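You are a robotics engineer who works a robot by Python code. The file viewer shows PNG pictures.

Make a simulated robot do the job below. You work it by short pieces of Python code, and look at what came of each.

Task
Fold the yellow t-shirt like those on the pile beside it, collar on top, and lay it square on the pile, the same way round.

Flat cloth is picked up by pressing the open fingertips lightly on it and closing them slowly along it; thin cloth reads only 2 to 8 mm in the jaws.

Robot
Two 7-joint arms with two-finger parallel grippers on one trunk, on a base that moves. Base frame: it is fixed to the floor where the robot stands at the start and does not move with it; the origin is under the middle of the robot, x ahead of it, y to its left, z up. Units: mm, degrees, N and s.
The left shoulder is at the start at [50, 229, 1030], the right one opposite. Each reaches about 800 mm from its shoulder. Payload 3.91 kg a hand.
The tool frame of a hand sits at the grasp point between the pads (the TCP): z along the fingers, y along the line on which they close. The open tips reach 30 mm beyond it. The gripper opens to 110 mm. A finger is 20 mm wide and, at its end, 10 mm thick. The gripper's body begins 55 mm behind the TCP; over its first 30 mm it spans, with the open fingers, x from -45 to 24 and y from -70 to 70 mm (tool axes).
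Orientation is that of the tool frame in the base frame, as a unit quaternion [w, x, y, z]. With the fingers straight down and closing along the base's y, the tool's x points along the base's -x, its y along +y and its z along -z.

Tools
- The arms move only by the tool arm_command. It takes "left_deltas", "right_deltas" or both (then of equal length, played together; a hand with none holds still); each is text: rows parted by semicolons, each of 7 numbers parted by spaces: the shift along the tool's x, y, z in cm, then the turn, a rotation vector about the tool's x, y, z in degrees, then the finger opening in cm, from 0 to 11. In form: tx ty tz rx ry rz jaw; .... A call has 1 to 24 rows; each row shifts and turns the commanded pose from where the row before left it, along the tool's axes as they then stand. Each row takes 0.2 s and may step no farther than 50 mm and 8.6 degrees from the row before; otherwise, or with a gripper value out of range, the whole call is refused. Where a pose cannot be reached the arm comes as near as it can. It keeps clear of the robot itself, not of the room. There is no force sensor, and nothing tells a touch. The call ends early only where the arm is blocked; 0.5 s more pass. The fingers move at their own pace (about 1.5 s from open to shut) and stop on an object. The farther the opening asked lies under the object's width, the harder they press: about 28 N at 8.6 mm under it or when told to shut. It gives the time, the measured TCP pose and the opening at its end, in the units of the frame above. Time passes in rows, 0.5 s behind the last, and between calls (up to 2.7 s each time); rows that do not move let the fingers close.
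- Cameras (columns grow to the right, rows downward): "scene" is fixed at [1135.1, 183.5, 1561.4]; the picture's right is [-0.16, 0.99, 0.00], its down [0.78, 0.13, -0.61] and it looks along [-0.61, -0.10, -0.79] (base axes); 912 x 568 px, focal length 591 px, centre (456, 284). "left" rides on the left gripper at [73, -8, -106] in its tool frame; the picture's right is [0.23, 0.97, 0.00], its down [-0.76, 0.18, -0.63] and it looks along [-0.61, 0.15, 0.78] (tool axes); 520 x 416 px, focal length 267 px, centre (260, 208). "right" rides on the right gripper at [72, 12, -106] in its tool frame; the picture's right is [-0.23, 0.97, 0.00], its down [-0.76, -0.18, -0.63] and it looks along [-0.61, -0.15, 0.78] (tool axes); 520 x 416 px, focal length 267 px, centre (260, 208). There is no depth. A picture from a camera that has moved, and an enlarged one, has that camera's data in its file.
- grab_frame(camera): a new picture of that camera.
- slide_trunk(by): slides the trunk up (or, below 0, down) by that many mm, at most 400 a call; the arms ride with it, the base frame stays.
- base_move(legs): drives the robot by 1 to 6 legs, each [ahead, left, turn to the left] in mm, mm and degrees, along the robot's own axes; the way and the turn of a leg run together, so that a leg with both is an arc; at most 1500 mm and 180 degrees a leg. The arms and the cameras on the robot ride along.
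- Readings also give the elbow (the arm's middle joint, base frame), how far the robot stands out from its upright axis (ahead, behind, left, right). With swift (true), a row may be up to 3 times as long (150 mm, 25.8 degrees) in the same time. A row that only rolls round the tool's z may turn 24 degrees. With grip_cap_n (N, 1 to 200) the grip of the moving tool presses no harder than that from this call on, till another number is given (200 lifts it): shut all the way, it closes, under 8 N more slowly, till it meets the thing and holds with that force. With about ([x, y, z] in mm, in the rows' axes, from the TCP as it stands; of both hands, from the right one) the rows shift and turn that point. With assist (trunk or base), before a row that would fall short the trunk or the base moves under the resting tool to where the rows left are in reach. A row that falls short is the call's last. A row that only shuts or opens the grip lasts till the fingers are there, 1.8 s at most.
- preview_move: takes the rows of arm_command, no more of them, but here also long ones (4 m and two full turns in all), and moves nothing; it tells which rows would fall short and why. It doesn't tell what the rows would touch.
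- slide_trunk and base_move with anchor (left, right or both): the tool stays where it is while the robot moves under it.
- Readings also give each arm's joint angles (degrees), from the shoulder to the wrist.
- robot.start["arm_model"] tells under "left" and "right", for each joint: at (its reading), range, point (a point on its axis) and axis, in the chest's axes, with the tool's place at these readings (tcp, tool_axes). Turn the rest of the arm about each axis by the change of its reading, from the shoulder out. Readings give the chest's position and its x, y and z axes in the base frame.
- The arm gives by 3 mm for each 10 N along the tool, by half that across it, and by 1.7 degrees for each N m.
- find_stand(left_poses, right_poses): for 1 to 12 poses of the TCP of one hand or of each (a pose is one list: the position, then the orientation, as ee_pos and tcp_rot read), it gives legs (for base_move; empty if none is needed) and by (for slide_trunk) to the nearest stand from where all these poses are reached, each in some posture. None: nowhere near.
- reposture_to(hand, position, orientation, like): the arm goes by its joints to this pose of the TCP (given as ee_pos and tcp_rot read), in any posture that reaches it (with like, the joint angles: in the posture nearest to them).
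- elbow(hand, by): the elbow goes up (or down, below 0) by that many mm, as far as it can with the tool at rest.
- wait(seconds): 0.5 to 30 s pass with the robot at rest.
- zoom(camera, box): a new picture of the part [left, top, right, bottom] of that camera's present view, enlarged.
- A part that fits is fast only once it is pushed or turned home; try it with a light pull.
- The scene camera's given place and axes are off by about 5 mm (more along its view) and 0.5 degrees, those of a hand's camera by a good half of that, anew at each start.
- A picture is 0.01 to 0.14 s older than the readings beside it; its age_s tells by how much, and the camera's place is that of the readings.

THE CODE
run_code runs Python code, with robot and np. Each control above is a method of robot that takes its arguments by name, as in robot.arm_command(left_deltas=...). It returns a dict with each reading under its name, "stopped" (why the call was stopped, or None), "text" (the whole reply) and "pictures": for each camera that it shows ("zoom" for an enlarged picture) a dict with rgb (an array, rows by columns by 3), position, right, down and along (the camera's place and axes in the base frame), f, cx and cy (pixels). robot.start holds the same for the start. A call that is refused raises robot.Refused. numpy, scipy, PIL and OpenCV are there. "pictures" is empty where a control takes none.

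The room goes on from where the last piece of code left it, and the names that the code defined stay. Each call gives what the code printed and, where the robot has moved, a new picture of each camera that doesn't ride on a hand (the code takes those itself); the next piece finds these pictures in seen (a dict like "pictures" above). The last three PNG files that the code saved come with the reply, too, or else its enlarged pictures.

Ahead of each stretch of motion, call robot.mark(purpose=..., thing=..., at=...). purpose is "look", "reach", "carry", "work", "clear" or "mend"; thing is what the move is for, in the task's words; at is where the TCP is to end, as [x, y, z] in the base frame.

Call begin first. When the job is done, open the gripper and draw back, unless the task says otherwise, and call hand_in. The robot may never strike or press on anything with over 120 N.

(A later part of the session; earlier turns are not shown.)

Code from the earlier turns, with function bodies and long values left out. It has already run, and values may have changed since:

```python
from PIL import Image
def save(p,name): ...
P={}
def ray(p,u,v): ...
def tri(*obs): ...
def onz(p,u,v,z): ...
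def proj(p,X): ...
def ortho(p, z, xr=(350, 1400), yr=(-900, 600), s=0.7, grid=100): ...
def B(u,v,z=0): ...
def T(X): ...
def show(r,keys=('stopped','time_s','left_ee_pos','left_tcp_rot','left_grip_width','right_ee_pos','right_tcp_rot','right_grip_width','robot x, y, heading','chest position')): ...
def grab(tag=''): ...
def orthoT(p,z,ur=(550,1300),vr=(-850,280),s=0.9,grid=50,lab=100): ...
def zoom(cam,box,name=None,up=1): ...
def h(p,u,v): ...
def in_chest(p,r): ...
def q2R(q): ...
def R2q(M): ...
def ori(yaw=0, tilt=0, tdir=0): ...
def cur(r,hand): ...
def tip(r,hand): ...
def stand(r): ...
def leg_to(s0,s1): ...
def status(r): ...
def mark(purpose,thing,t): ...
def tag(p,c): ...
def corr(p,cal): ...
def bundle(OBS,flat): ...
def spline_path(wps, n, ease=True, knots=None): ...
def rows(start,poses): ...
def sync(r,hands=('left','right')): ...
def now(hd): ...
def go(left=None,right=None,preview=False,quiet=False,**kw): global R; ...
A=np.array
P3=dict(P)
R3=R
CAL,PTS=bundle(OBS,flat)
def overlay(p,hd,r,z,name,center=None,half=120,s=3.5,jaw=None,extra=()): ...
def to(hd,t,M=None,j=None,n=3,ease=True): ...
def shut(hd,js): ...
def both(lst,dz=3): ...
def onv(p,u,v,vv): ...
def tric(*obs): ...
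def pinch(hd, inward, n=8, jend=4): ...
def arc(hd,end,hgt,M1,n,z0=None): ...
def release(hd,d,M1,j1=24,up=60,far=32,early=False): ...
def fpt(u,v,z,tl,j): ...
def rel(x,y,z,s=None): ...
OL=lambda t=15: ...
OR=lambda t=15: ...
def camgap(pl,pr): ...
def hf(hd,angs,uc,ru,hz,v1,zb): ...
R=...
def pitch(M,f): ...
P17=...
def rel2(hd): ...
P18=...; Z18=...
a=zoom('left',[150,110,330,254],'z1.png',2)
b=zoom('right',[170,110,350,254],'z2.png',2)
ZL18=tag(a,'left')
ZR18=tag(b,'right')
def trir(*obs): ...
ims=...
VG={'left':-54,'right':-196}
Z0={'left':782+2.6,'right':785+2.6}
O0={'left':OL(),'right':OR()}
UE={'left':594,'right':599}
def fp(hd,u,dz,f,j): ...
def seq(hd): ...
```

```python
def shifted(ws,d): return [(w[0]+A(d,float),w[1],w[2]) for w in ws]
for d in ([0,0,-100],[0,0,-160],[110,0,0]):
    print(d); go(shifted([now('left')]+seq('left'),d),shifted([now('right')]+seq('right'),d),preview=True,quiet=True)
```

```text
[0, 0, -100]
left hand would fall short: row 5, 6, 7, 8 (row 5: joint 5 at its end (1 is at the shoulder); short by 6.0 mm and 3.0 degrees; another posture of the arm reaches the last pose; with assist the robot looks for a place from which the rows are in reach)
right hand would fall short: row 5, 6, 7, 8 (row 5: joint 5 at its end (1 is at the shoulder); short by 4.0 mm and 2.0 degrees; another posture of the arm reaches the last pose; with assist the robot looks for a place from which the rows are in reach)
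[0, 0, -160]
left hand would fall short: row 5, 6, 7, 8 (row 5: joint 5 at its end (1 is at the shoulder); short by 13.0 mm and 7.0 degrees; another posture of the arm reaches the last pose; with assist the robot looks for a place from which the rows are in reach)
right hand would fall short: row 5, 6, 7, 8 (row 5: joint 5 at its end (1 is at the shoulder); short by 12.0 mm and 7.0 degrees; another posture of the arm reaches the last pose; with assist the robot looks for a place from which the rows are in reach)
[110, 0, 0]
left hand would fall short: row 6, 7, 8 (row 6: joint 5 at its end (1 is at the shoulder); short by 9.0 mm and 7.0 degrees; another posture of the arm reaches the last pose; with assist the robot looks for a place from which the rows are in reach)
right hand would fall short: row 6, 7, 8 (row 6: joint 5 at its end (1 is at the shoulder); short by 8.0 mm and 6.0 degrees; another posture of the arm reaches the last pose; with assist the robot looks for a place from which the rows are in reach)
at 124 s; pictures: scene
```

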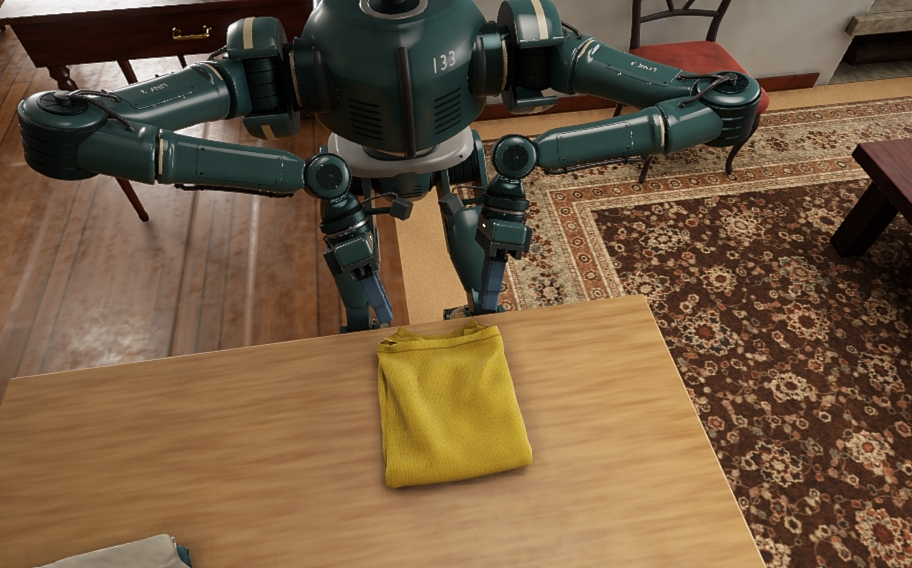

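```python
def seq(hd,fe=56):
    e=UE[hd]
    return [fp(hd,e+62,72,28,70),fp(hd,e+73,55,24,104),fp(hd,e+73,0,24,104),fp(hd,e+40,0,(24+fe)/2-2,76),fp(hd,e+8,0,fe,58),fp(hd,e+1,6,fe-3,30),fp(hd,e-2,12,fe-6,10)]
for d,fe in (([110,0,0],48),([110,0,0],52),([70,0,0],48),([0,0,-60],46),([0,0,0],42),([150,0,0],54)):
    print(d,fe); go(shifted([now('left')]+seq('left',fe),d),shifted([now('right')]+seq('right',fe),d),preview=True,quiet=True)
```

```text
[110, 0, 0] 48
every row is in reach
[110, 0, 0] 52
left hand would fall short: row 6 (row 6: joint 5 at its end (1 is at the shoulder); short by 5.0 mm and 3.0 degrees; another posture of the arm reaches the last pose; with assist the robot looks for a place from which the rows are in reach)
right hand would fall short: row 6 (row 6: joint 5 at its end (1 is at the shoulder); short by 4.0 mm and 2.0 degrees; another posture of the arm reaches the last pose; with assist the robot looks for a place from which the rows are in reach)
[70, 0, 0] 48
every row is in reach
[0, 0, -60] 46
left hand would fall short: row 6, 7 (row 6: joint 5 at its end (1 is at the shoulder); short by 18.0 mm and 9.0 degrees; another posture of the arm reaches the last pose; with assist the robot looks for a place from which the rows are in reach)
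right hand would fall short: row 6, 7 (row 6: joint 5 at its end (1 is at the shoulder); short by 16.0 mm and 9.0 degrees; another posture of the arm reaches the last pose; with assist the robot looks for a place from which the rows are in reach)
[0, 0, 0] 42
left hand would fall short: row 6, 7 (row 6: joint 4 at its end (1 is at the shoulder); short by 5.0 mm and 2.0 degrees; the last pose is in reach with the trunk moved by 50.0 mm; with assist the robot looks for a place from which the rows are in reach)
right hand would fall short: row 7 (row 7: joint 4 at its end (1 is at the shoulder); short by 18.0 mm and 3.0 degrees; another posture of the arm reaches the last pose; with assist the robot looks for a place from which the rows are in reach)
[150, 0, 0] 54
left hand would fall short: row 6 (row 6: joint 5 at its end (1 is at the shoulder); short by 4.0 mm and 3.0 degrees; another posture of the arm reaches the last pose; with assist the robot looks for a place from which the rows are in reach)
right hand would fall short: row 6 (row 6: joint 5 at its end (1 is at the shoulder); short by 4.0 mm and 2.0 degrees; another posture of the arm reaches the last pose; with assist the robot looks for a place from which the rows are in reach)
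at 124 s; pictures: scene
```

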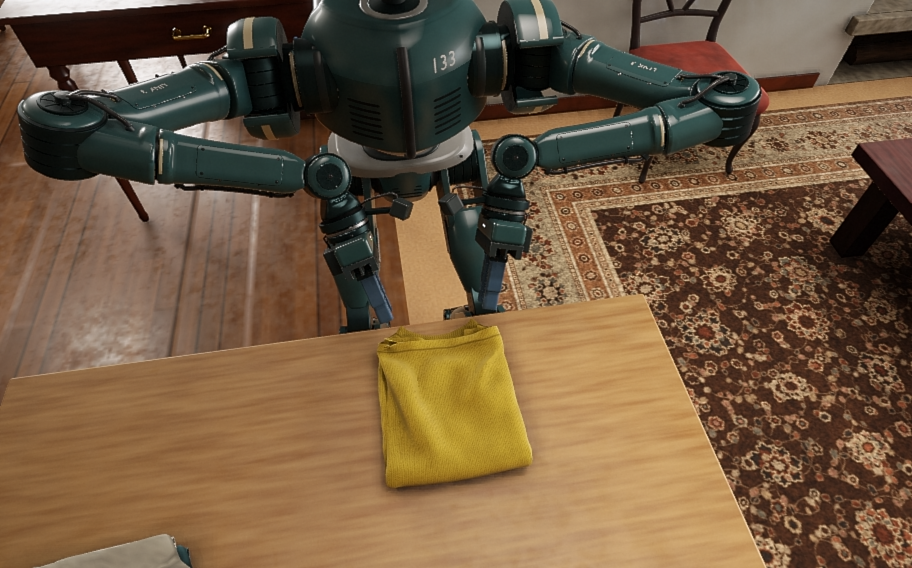

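```python
mark('reach','folded yellow t-shirt',(607,-46,790))
R=robot.base_move(legs=[leg_to(stand(R),(108,-127,0))],anchor='both'); status(R); sync(R)
def ap(hd):
    e=UE[hd]; return spline_path([now(hd),fp(hd,e+64,72,29,70),fp(hd,e+74,58,25,102),fp(hd,e+75,32,24,106)],10,knots=[0,3.5,7,10],ease=False)
pl,pr=ap('left'),ap('right')
r=go(pl,pr,preview=True)
if 'would fall short' not in r['text']:
    go(pl,pr); grab(); P19={c:tag(P[c],c) for c in P}
    Z19=tag(zoom('scene',[340,270,580,490],'z1.png'),'scene')
```

```text
t 126.8 stopped None stand [ 109.8 -118.8   -0.2] chest z 1030.1
left tip [626.  -51.1 848.7] z [ 0.559 -0.259 -0.788] y [-0.816 -0.002 -0.578] jaw 26.3 q [99.7, 39.4, -102.7, 115.6, -119.4, 58.9, -7.9] elb [ 406.  287. 1068.]
right tip [ 626.9 -197.9  852.2] z [ 0.556  0.263 -0.789] y [ 0.818 -0.001  0.576] jaw 25.5 q [113.3, 36.1, -118.1, 115.7, -115.5, 48.7, -1.9] elb [ 403. -521. 1125.]
left 10 rows, max step [9.7 1.8]
right 10 rows, max step [9.7 1.8]
every row is in reach
left 10 rows, max step [9.7 1.8]
right 10 rows, max step [9.7 1.8]
t 129.6 stopped None stand [ 109.8 -118.8   -0.2] chest z 1030.1
left tip [620.  -54.4 795.4] z [ 0.393 -0.259 -0.882] y [-0.913  0.004 -0.408] jaw 105.8 q [94.8, 36.4, -103.4, 107.9, -109.4, 57.5, -15.0] elb [ 417.  274. 1047.]
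right tip [ 624.7 -195.8  797.8] z [ 0.395  0.263 -0.88 ] y [ 0.913 -0.     0.409] jaw 108.7 q [107.2, 33.2, -118.5, 107.4, -103.3, 46.6, -12.0] elb [ 420. -507. 1101.]
  err left [-0.6 -0.4  0.4] [ 0.1 -0.1 -0.2]
  err right [-0.9  0.2 -0.3] [ 0.2 -0.1  0.1]
at 130 s; pictures: scene, left.png, right.png, z1.png
```

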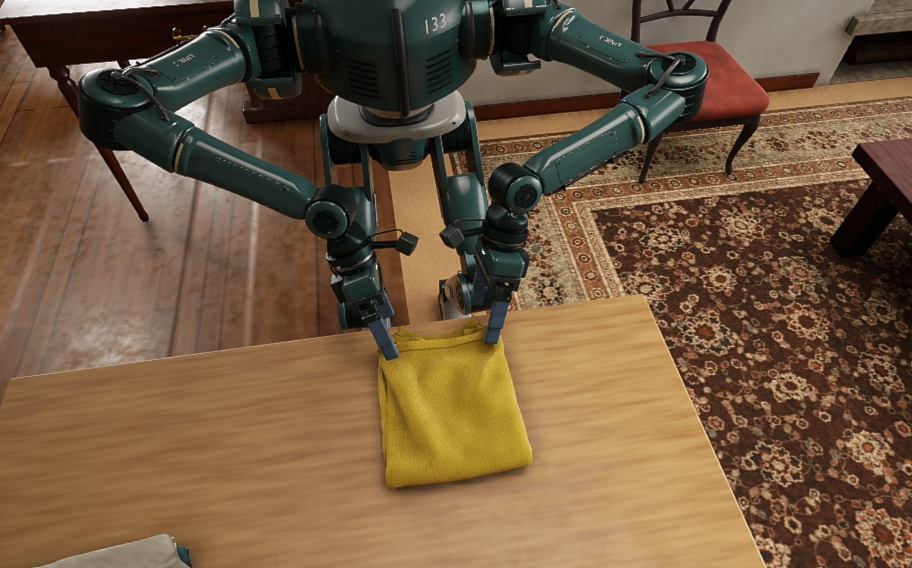

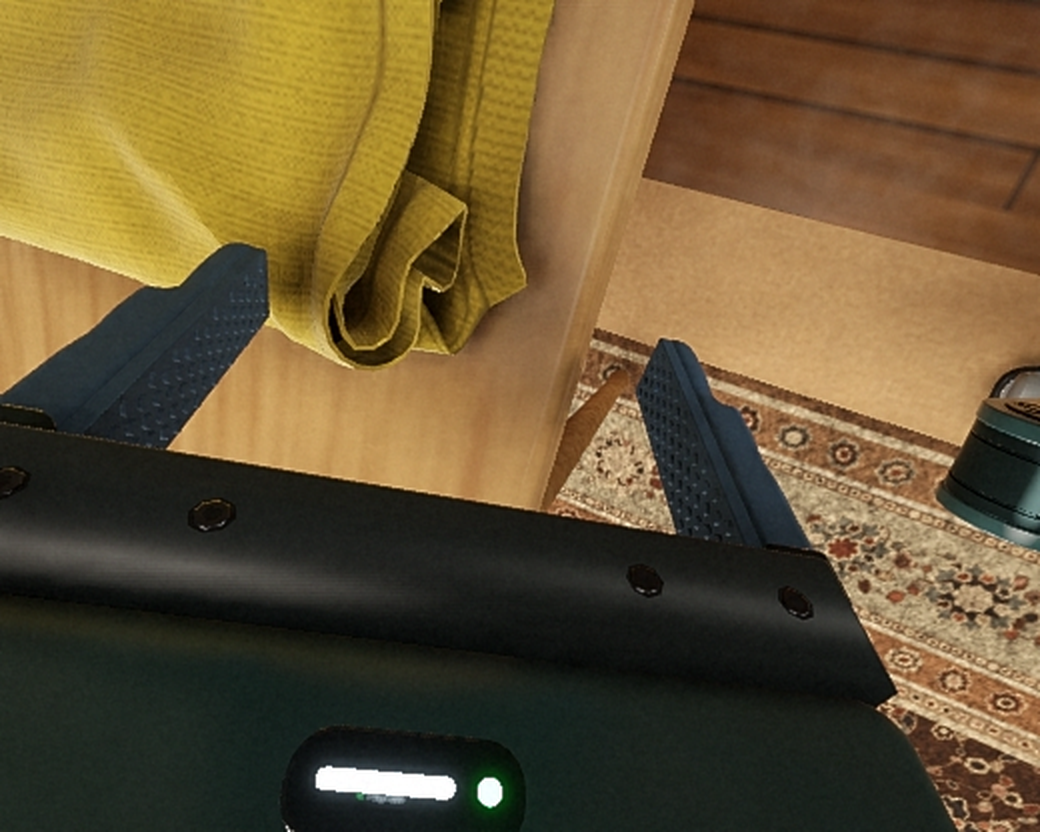

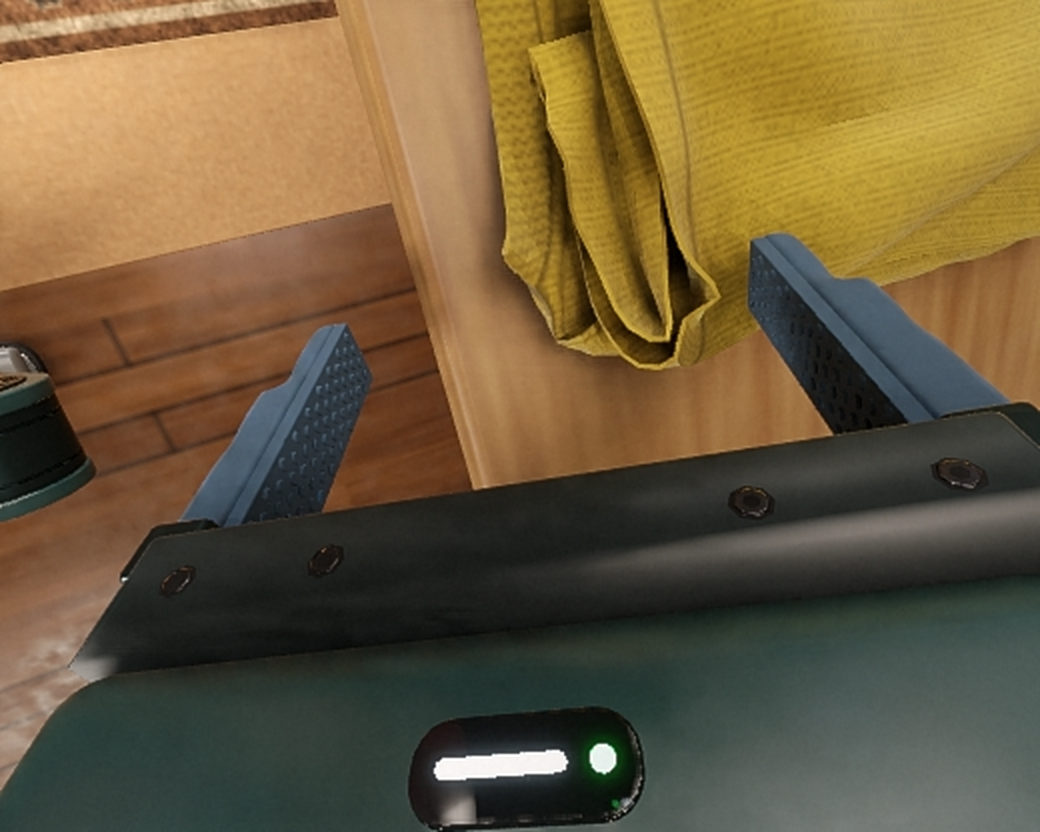

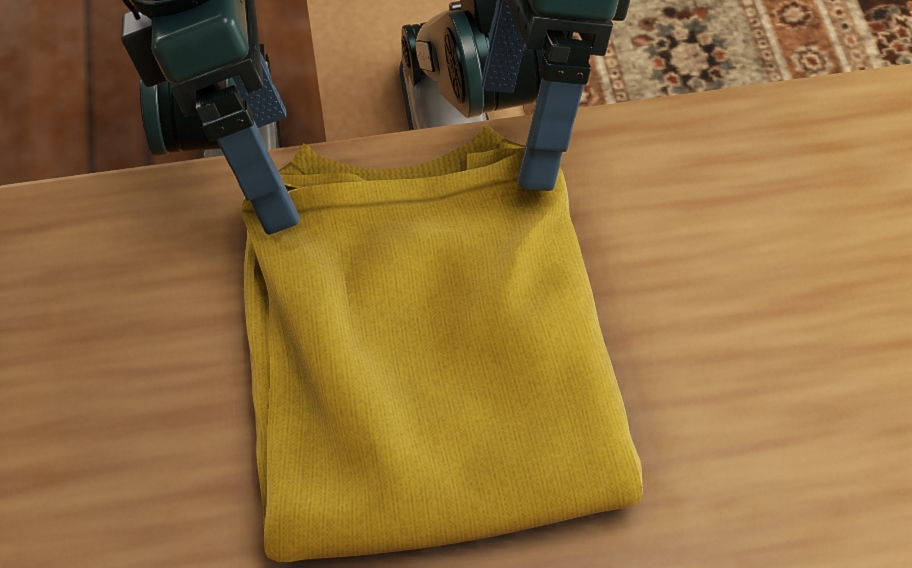

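```python
pl=spline_path([now('left'),fp('left',UE['left']+76,0,24,106)],5); pr=spline_path([now('right'),fp('right',UE['right']+76,0,24,106)],5)
go(pl,pr); grab()
Z20=tag(zoom('scene',[340,270,580,490],'z1.png'),'scene')
```

```text
left 5 rows, max step [8.5 0. ]
right 5 rows, max step [8.5 0. ]
t 131.3 stopped None stand [ 109.8 -118.8   -0.2] chest z 1029.9
left tip [621.5 -54.6 765.1] z [ 0.402 -0.259 -0.878] y [-0.909  0.002 -0.417] jaw 106.1 q [92.2, 35.7, -105.9, 106.8, -113.9, 54.2, -13.1] elb [ 421.  270. 1034.]
right tip [ 627.5 -195.5  769.5] z [ 0.408  0.26  -0.875] y [ 0.907 -0.002  0.422] jaw 106.6 q [104.4, 31.9, -120.8, 106.3, -109.0, 43.8, -8.3] elb [ 426. -502. 1088.]
  err left [-0.1 -0.6  2. ] [ 0.  -0.6 -0.1]
  err right [0.9 0.5 3.4] [ 0.1 -1.  -0.1]
at 131 s; pictures: scene, left.png, right.png, z1.png
```

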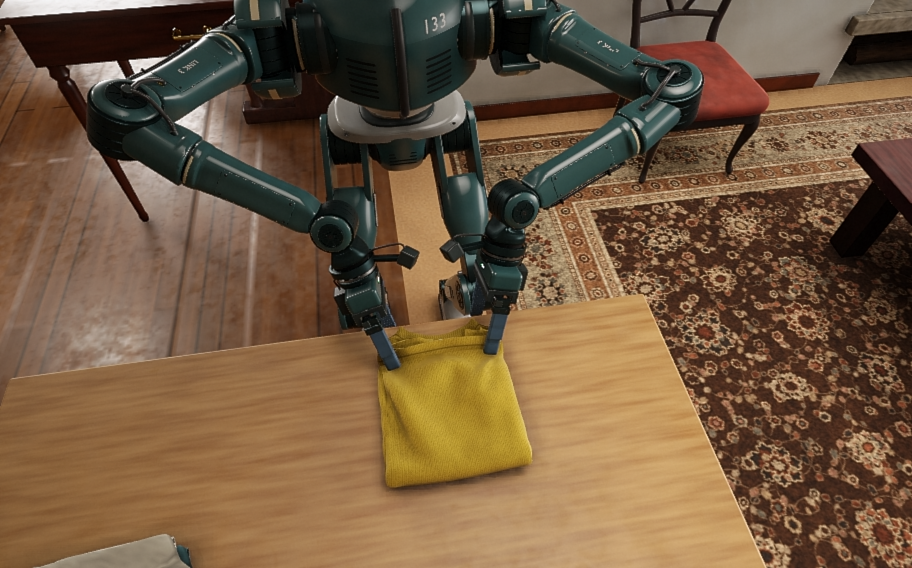

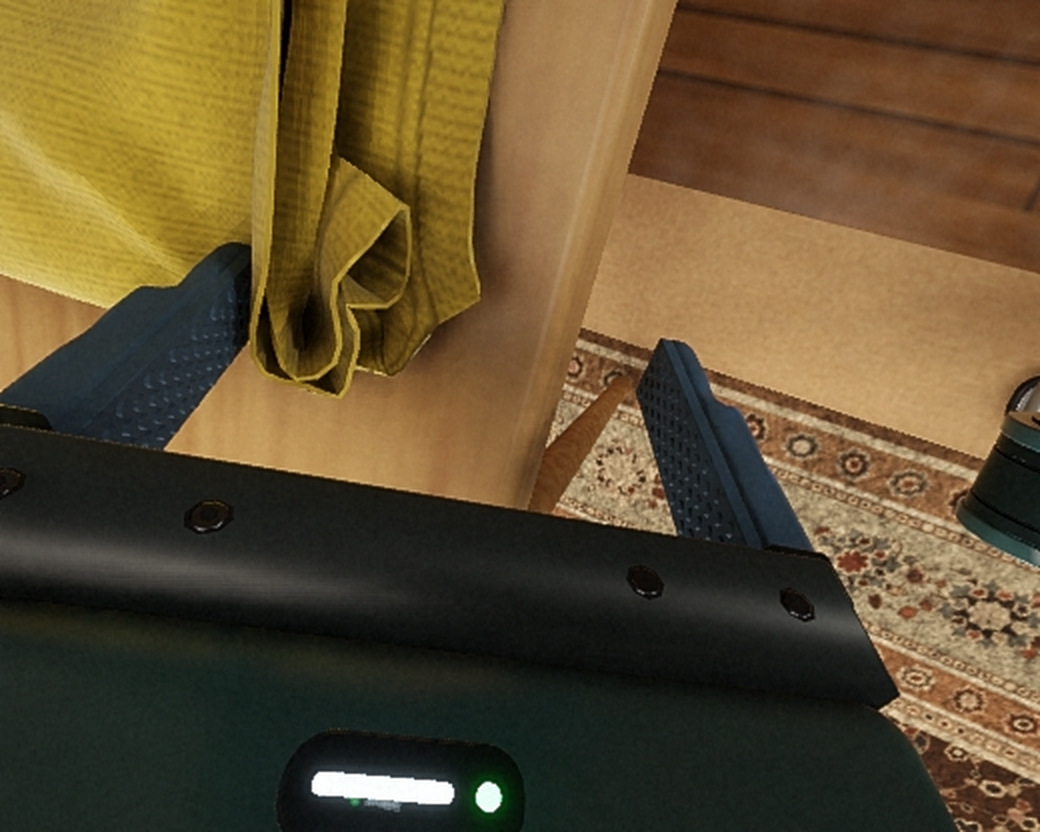

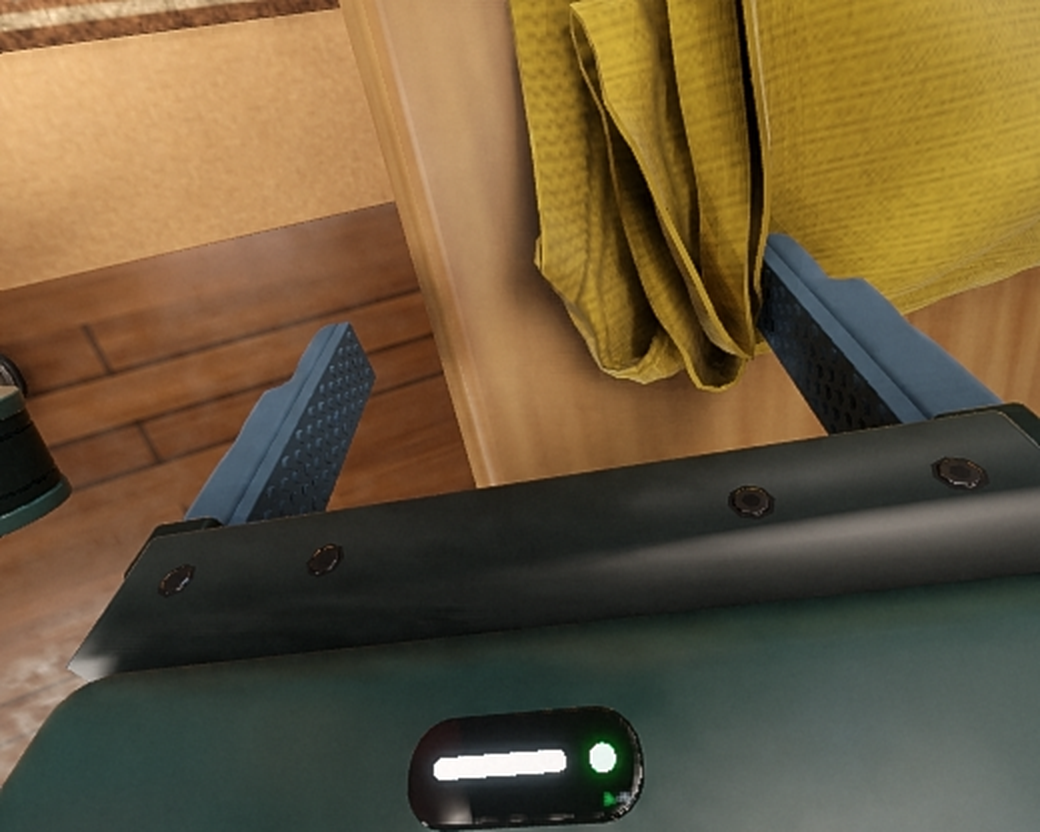

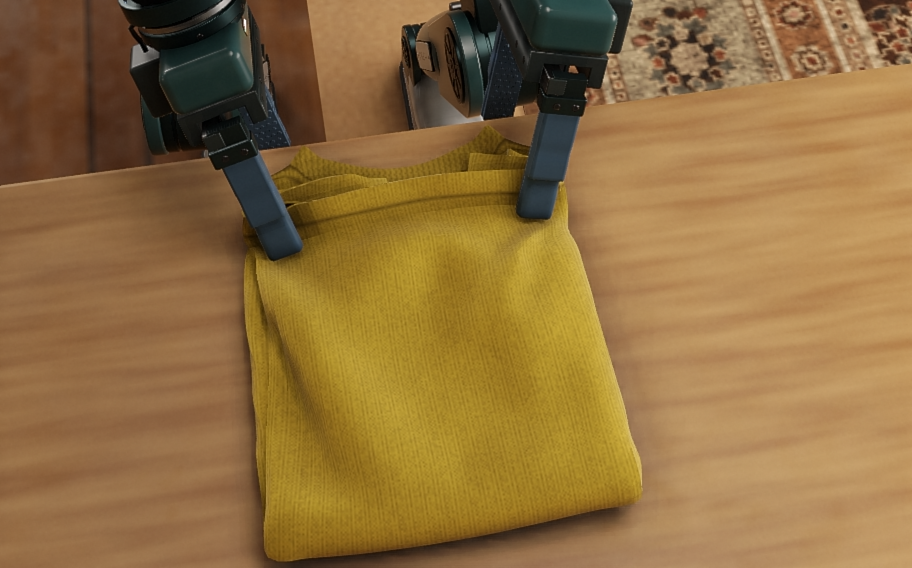

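```python
def slide(hd,a,b,n,dz):
    out=[]
    for s in np.arange(1,n+1)/n:
        q=A(a)+(A(b)-A(a))*s; out.append(fp(hd,UE[hd]+q[0],dz,q[1],q[2]))
    return out
pl=slide('left',(76,24,106),(44,33,84),7,0); pr=slide('right',(76,24,106),(44,33,84),7,1)
r=go(pl,pr,preview=True)
if 'would fall short' not in r['text']:
    mark('work','folded yellow t-shirt: slide its end over the table edge to grip it',(565,-46,785))
    go(pl,pr); grab()
    Z21=tag(zoom('scene',[340,270,580,490],'z1.png'),'scene')
```

```text
left 7 rows, max step [3.3 1.3]
right 7 rows, max step [3.3 1.3]
every row is in reach
left 7 rows, max step [3.3 1.3]
right 7 rows, max step [3.3 1.3]
t 133.4 stopped None stand [ 109.8 -118.8   -0.2] chest z 1029.9
left tip [602.9 -54.7 763.8] z [ 0.531 -0.262 -0.806] y [-0.835  0.001 -0.55 ] jaw 84.0 q [89.5, 38.4, -106.8, 116.5, -132.7, 56.3, -0.7] elb [ 412.  283. 1022.]
right tip [ 608.5 -195.3  768.4] z [ 0.535  0.265 -0.802] y [ 0.832 -0.001  0.555] jaw 84.5 q [101.7, 34.9, -120.5, 116.1, -131.5, 47.8, 7.5] elb [ 420. -516. 1074.]
  err left [ 0.1 -0.7  2.1] [-0.1 -0.4 -0.2]
  err right [0.7 0.7 2.7] [ 0.3 -0.7  0.2]
at 134 s; pictures: scene, left.png, right.png, z1.png
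```

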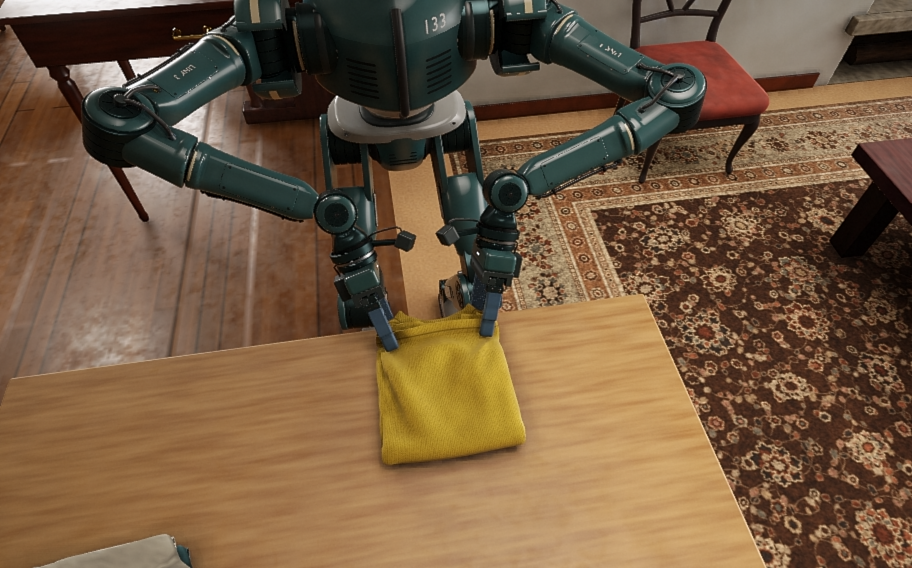

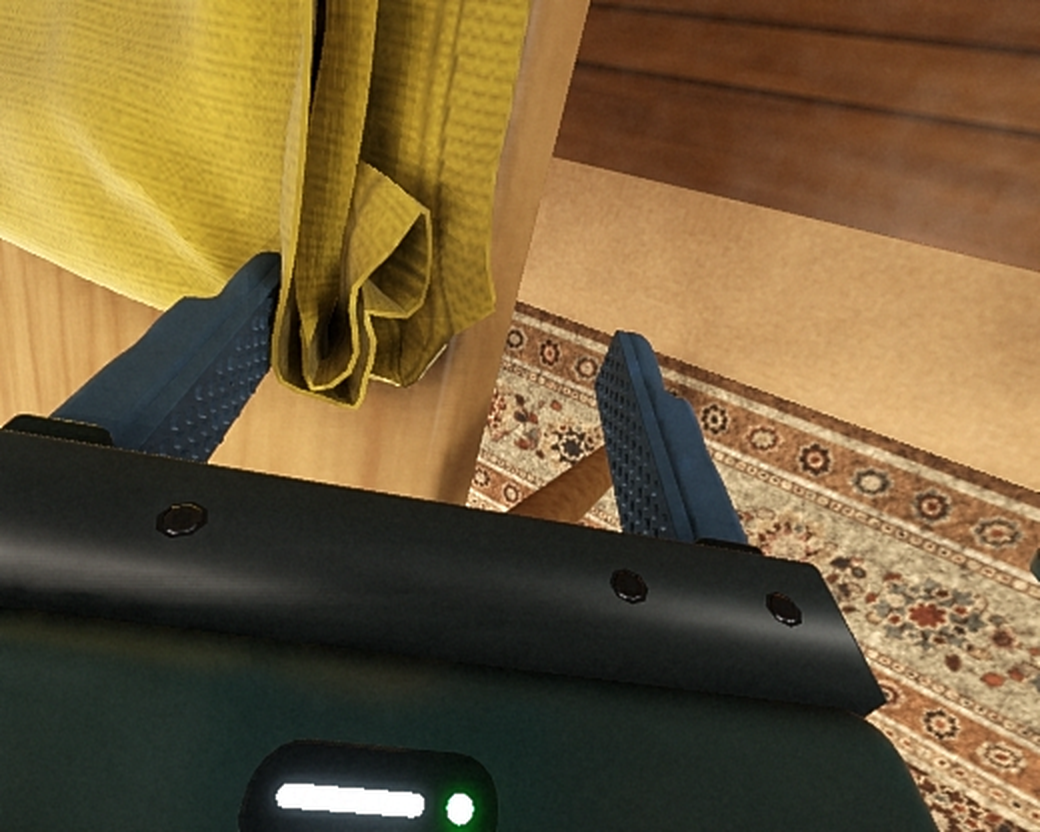

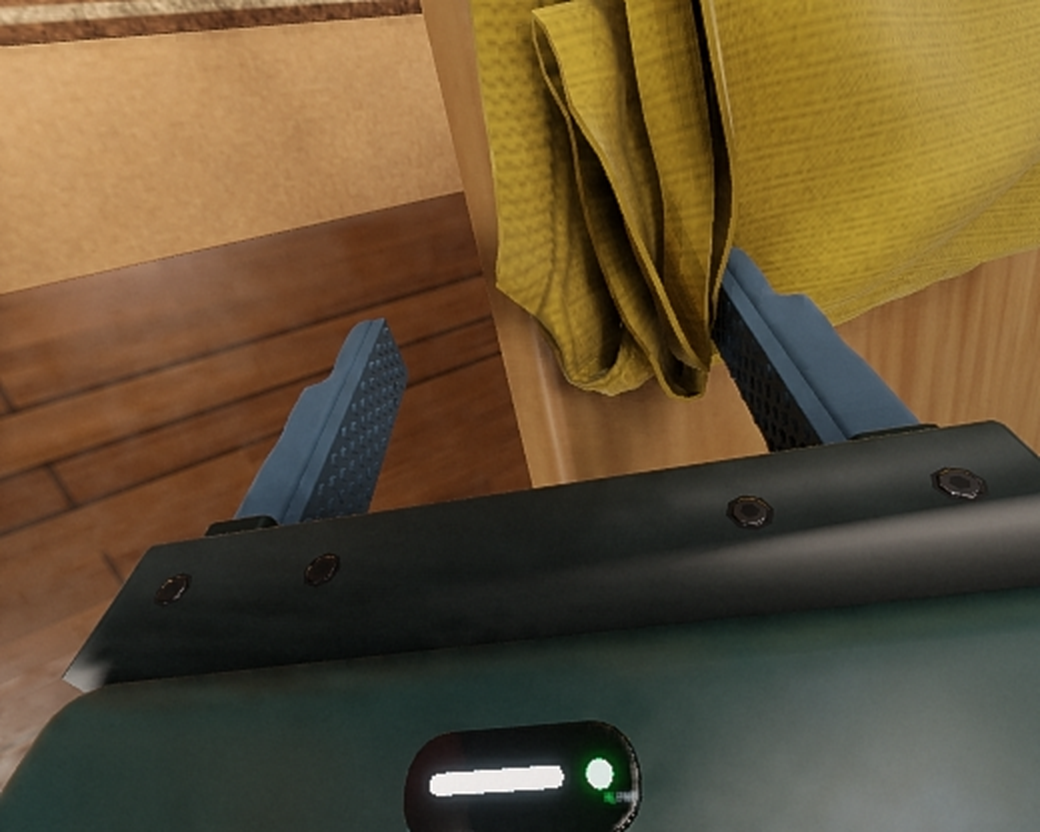

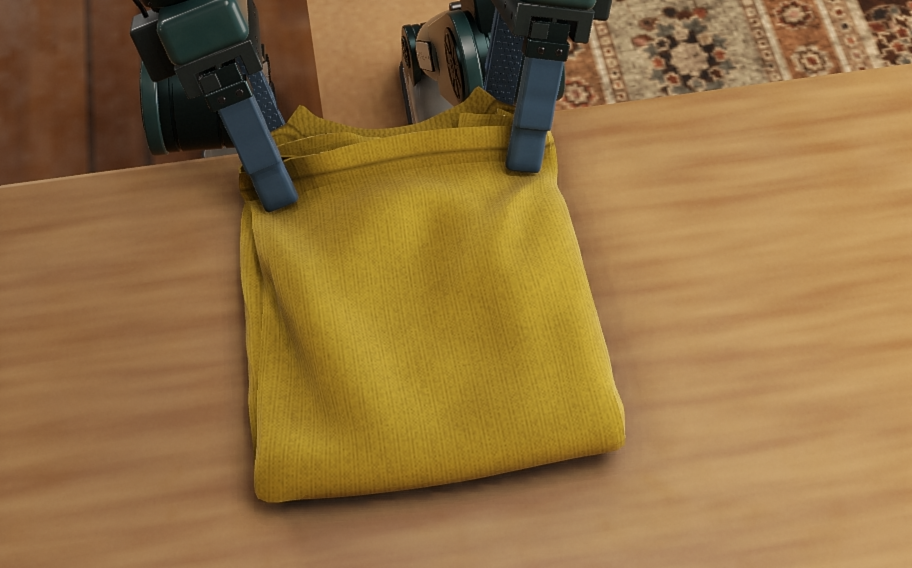

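```python
pl=slide('left',(44,33,84),(10,47,60),8,0); pr=slide('right',(44,33,84),(10,47,60),8,1)
r=go(pl,pr,preview=True)
if 'would fall short' not in r['text']:
    go(pl,pr); grab(); P22={c:tag(P[c],c) for c in P}
    Z22=tag(zoom('scene',[340,270,580,490],'z1.png'),'scene')
```

```text
left 8 rows, max step [3.2 1.8]
right 8 rows, max step [3.2 1.8]
every row is in reach
left 8 rows, max step [3.2 1.8]
right 8 rows, max step [3.2 1.8]
t 135.5 stopped None stand [ 109.7 -118.7   -0.2] chest z 1029.9
left tip [583.4 -54.9 764.2] z [ 0.708 -0.261 -0.656] y [-0.68  -0.003 -0.733] jaw 60.6 q [82.7, 40.1, -108.3, 125.9, -159.8, 64.4, 11.5] elb [404. 290. 992.]
right tip [ 588.3 -195.3  768.9] z [ 0.711  0.258 -0.654] y [0.677 0.001 0.736] jaw 60.8 q [94.9, 36.6, -120.7, 125.8, -159.2, 60.3, 21.6] elb [ 418. -524. 1042.]
  err left [-0.2 -0.9  1.6] [-0.2 -0.2  0. ]
  err right [-0.3  0.7  2.2] [-0.  -0.4  0. ]
at 136 s; pictures: scene, left.png, right.png, z1.png
```

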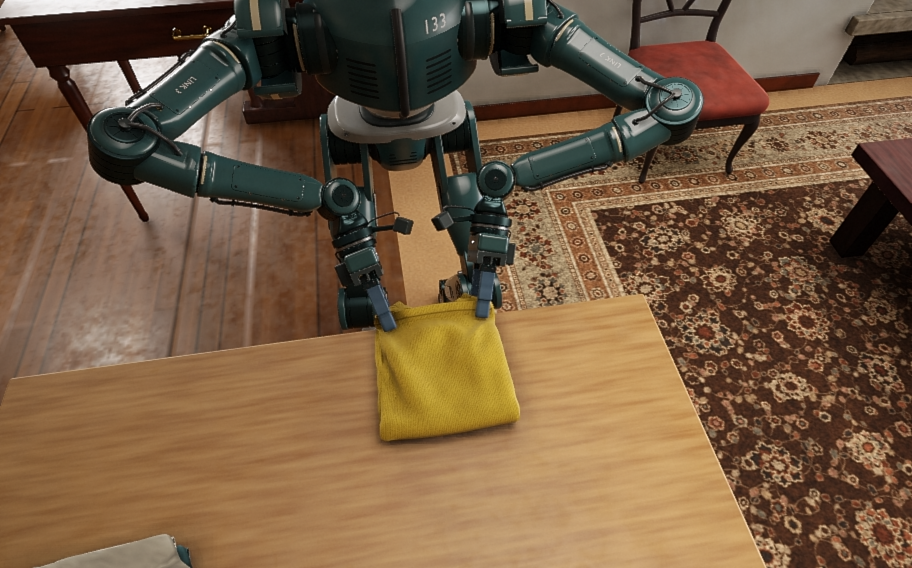

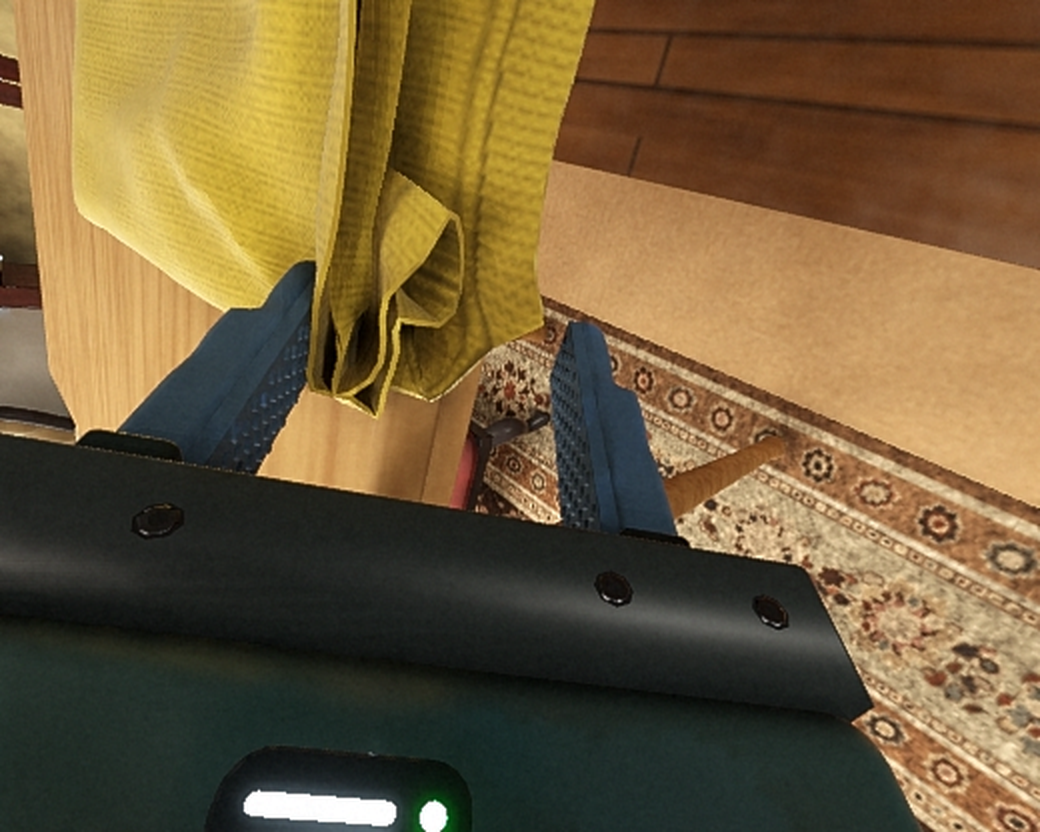

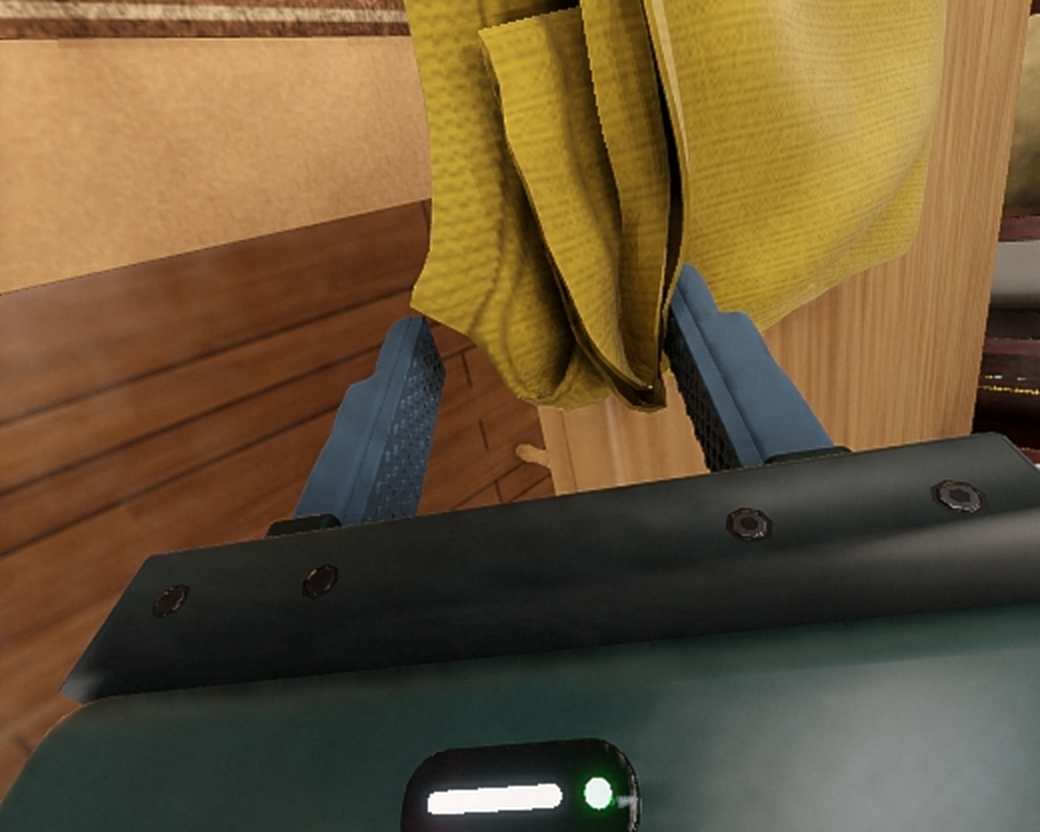

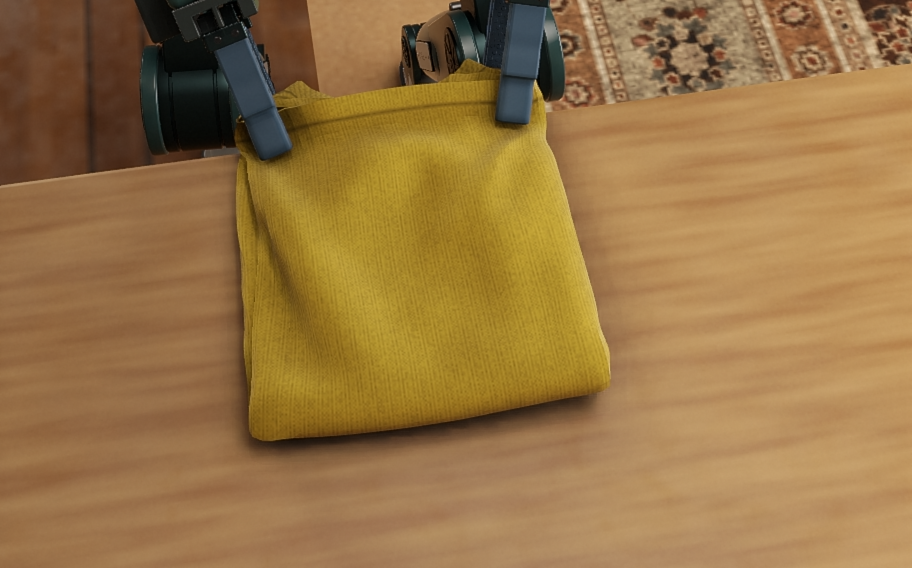

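```python
def cl(hd,z):
    e=UE[hd]
    w=[fp(hd,e+8,z,47,53),fp(hd,e+6,z,47,45),fp(hd,e+4.5,z+.5,47,37),fp(hd,e+3.5,z+2.5,47,30),fp(hd,e+3,z+6,47,24),fp(hd,e+3,z+10,47,18),fp(hd,e+3,z+13,47,12),fp(hd,e+3,z+14,47,7)]
    return w+[(w[-1][0],w[-1][1],0.)]
pl,pr=cl('left',0),cl('right',1)
r=go(pl,pr,preview=True)
if 'would fall short' not in r['text']:
    mark('reach','folded yellow t-shirt',(572,-46,815))
    go(pl,pr); grab(); P23={c:tag(P[c],c) for c in P}
    Z23=tag(zoom('scene',[340,270,580,490],'z1.png'),'scene')
```

```text
left 9 rows, max step [6.5 0. ]
right 9 rows, max step [6.5 0. ]
every row is in reach
left 9 rows, max step [6.5 0. ]
right 9 rows, max step [6.5 0. ]
t 138.0 stopped None stand [ 109.8 -118.8   -0.2] chest z 1032.6
left tip [594.  -54.3 796.3] z [ 0.705 -0.26  -0.66 ] y [-0.683  0.001 -0.73 ] jaw 7.3 q [87.8, 40.5, -107.0, 126.0, -152.9, 63.7, 9.0] elb [ 405.  291. 1017.]
right tip [ 598.7 -196.3  800.3] z [ 0.707  0.261 -0.657] y [ 0.681 -0.002  0.732] jaw 7.3 q [100.0, 37.3, -119.6, 125.8, -152.5, 58.5, 18.9] elb [ 415. -527. 1068.]
  err left [-0.6 -0.3  0.3] [-0.   0.1 -0.1]
  err right [-1.  -0.3  0.2] [ 0.2 -0.1  0. ]
at 138 s; pictures: scene, left.png, right.png, z1.png
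```

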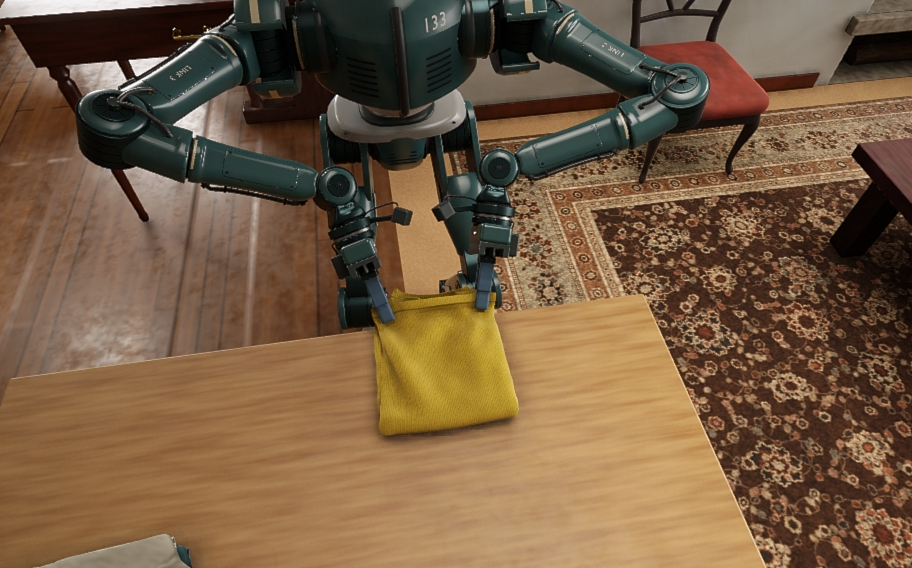

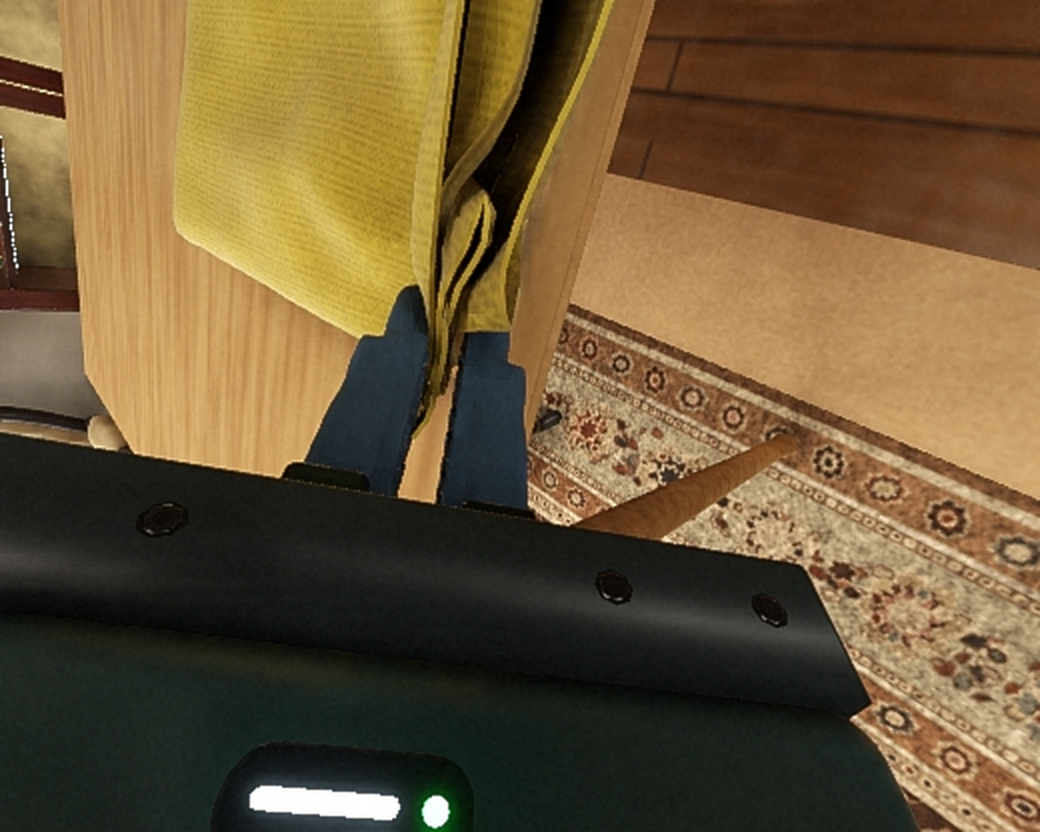

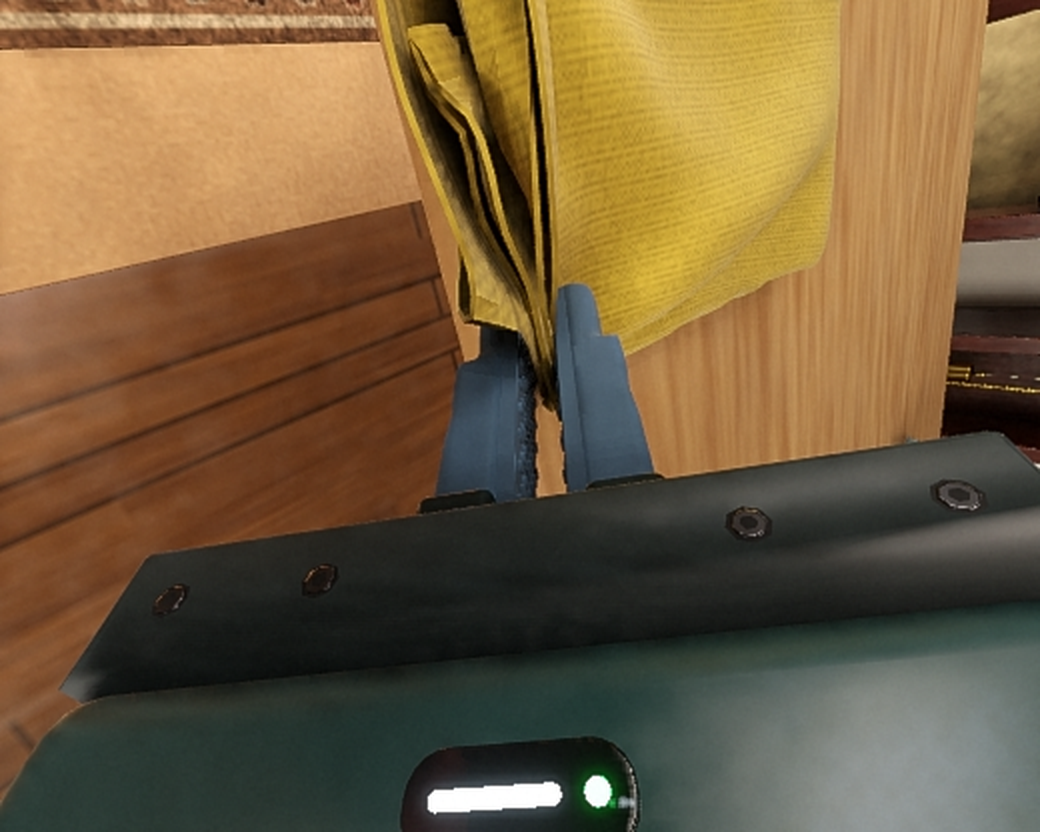

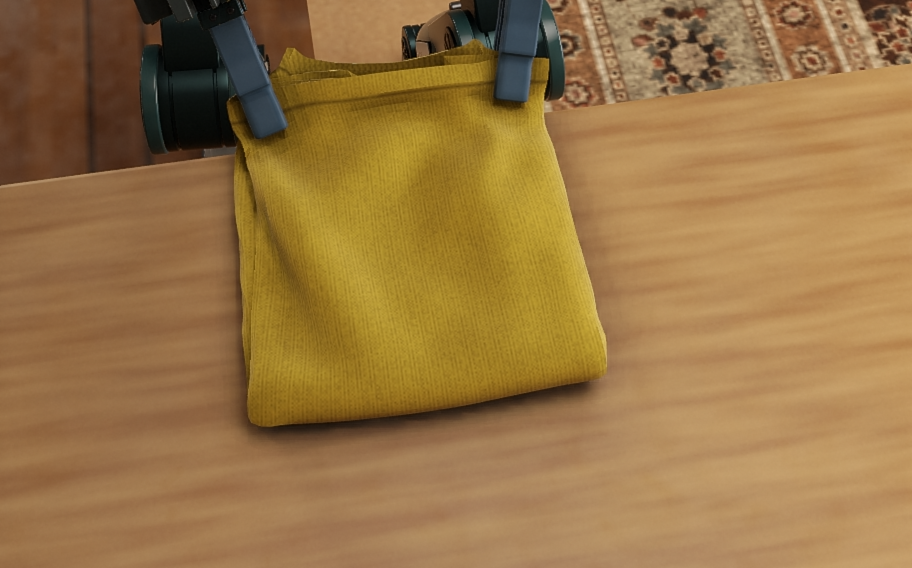

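```python
def lift(hd):
    v=VG[hd]; dz=0 if hd=='left' else 3; du=0 if hd=='left' else 4
    return spline_path([now(hd),(A([615+du,v,860+dz]),pitch(O0[hd],38),0),(A([628+du,v,950+dz]),pitch(O0[hd],24),0),(A([590+du,v,1030+dz]),pitch(O0[hd],14),0),(A([500+du,v,1058+dz]),pitch(O0[hd],8),0),(A([412+du,v,1060+dz]),pitch(O0[hd],5),0)],22)
pl,pr=lift('left'),lift('right')
r=go(pl,pr,preview=True)
if 'would fall short' not in r['text']:
    mark('carry','folded yellow t-shirt',(905,-500,850))
    go(pl,pr); grab(); P24={c:tag(P[c],c) for c in P}
    Z24=tag(zoom('scene',[280,60,560,340],'z1.png'),'scene')
```

```text
left 22 rows, max step [23.7  3.3]
right 22 rows, max step [23.6  3.3]
every row is in reach
left 22 rows, max step [23.7  3.3]
right 22 rows, max step [23.6  3.3]
t 143.0 stopped None stand [ 109.8 -118.8   -0.2] chest z 1030.4
left tip [ 411.4  -54.  1060. ] z [ 0.088 -0.256 -0.963] y [-0.996 -0.003 -0.09 ] jaw 7.3 q [125.8, 39.5, -78.5, 117.4, -52.4, 89.9, -4.7] elb [ 359.  287. 1181.]
right tip [ 414.6 -196.5 1062.6] z [ 0.085  0.257 -0.963] y [ 0.996 -0.002  0.087] jaw 7.0 q [139.2, 40.5, -93.8, 116.7, -45.6, 82.4, -12.0] elb [ 324. -540. 1218.]
  err left [-0.6  0.   0. ] [ 0.1 -0.2  0.2]
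  err right [-1.4 -0.5 -0.4] [-0.1  0.  -0.1]
at 144 s; pictures: scene, left.png, right.png, z1.png
```

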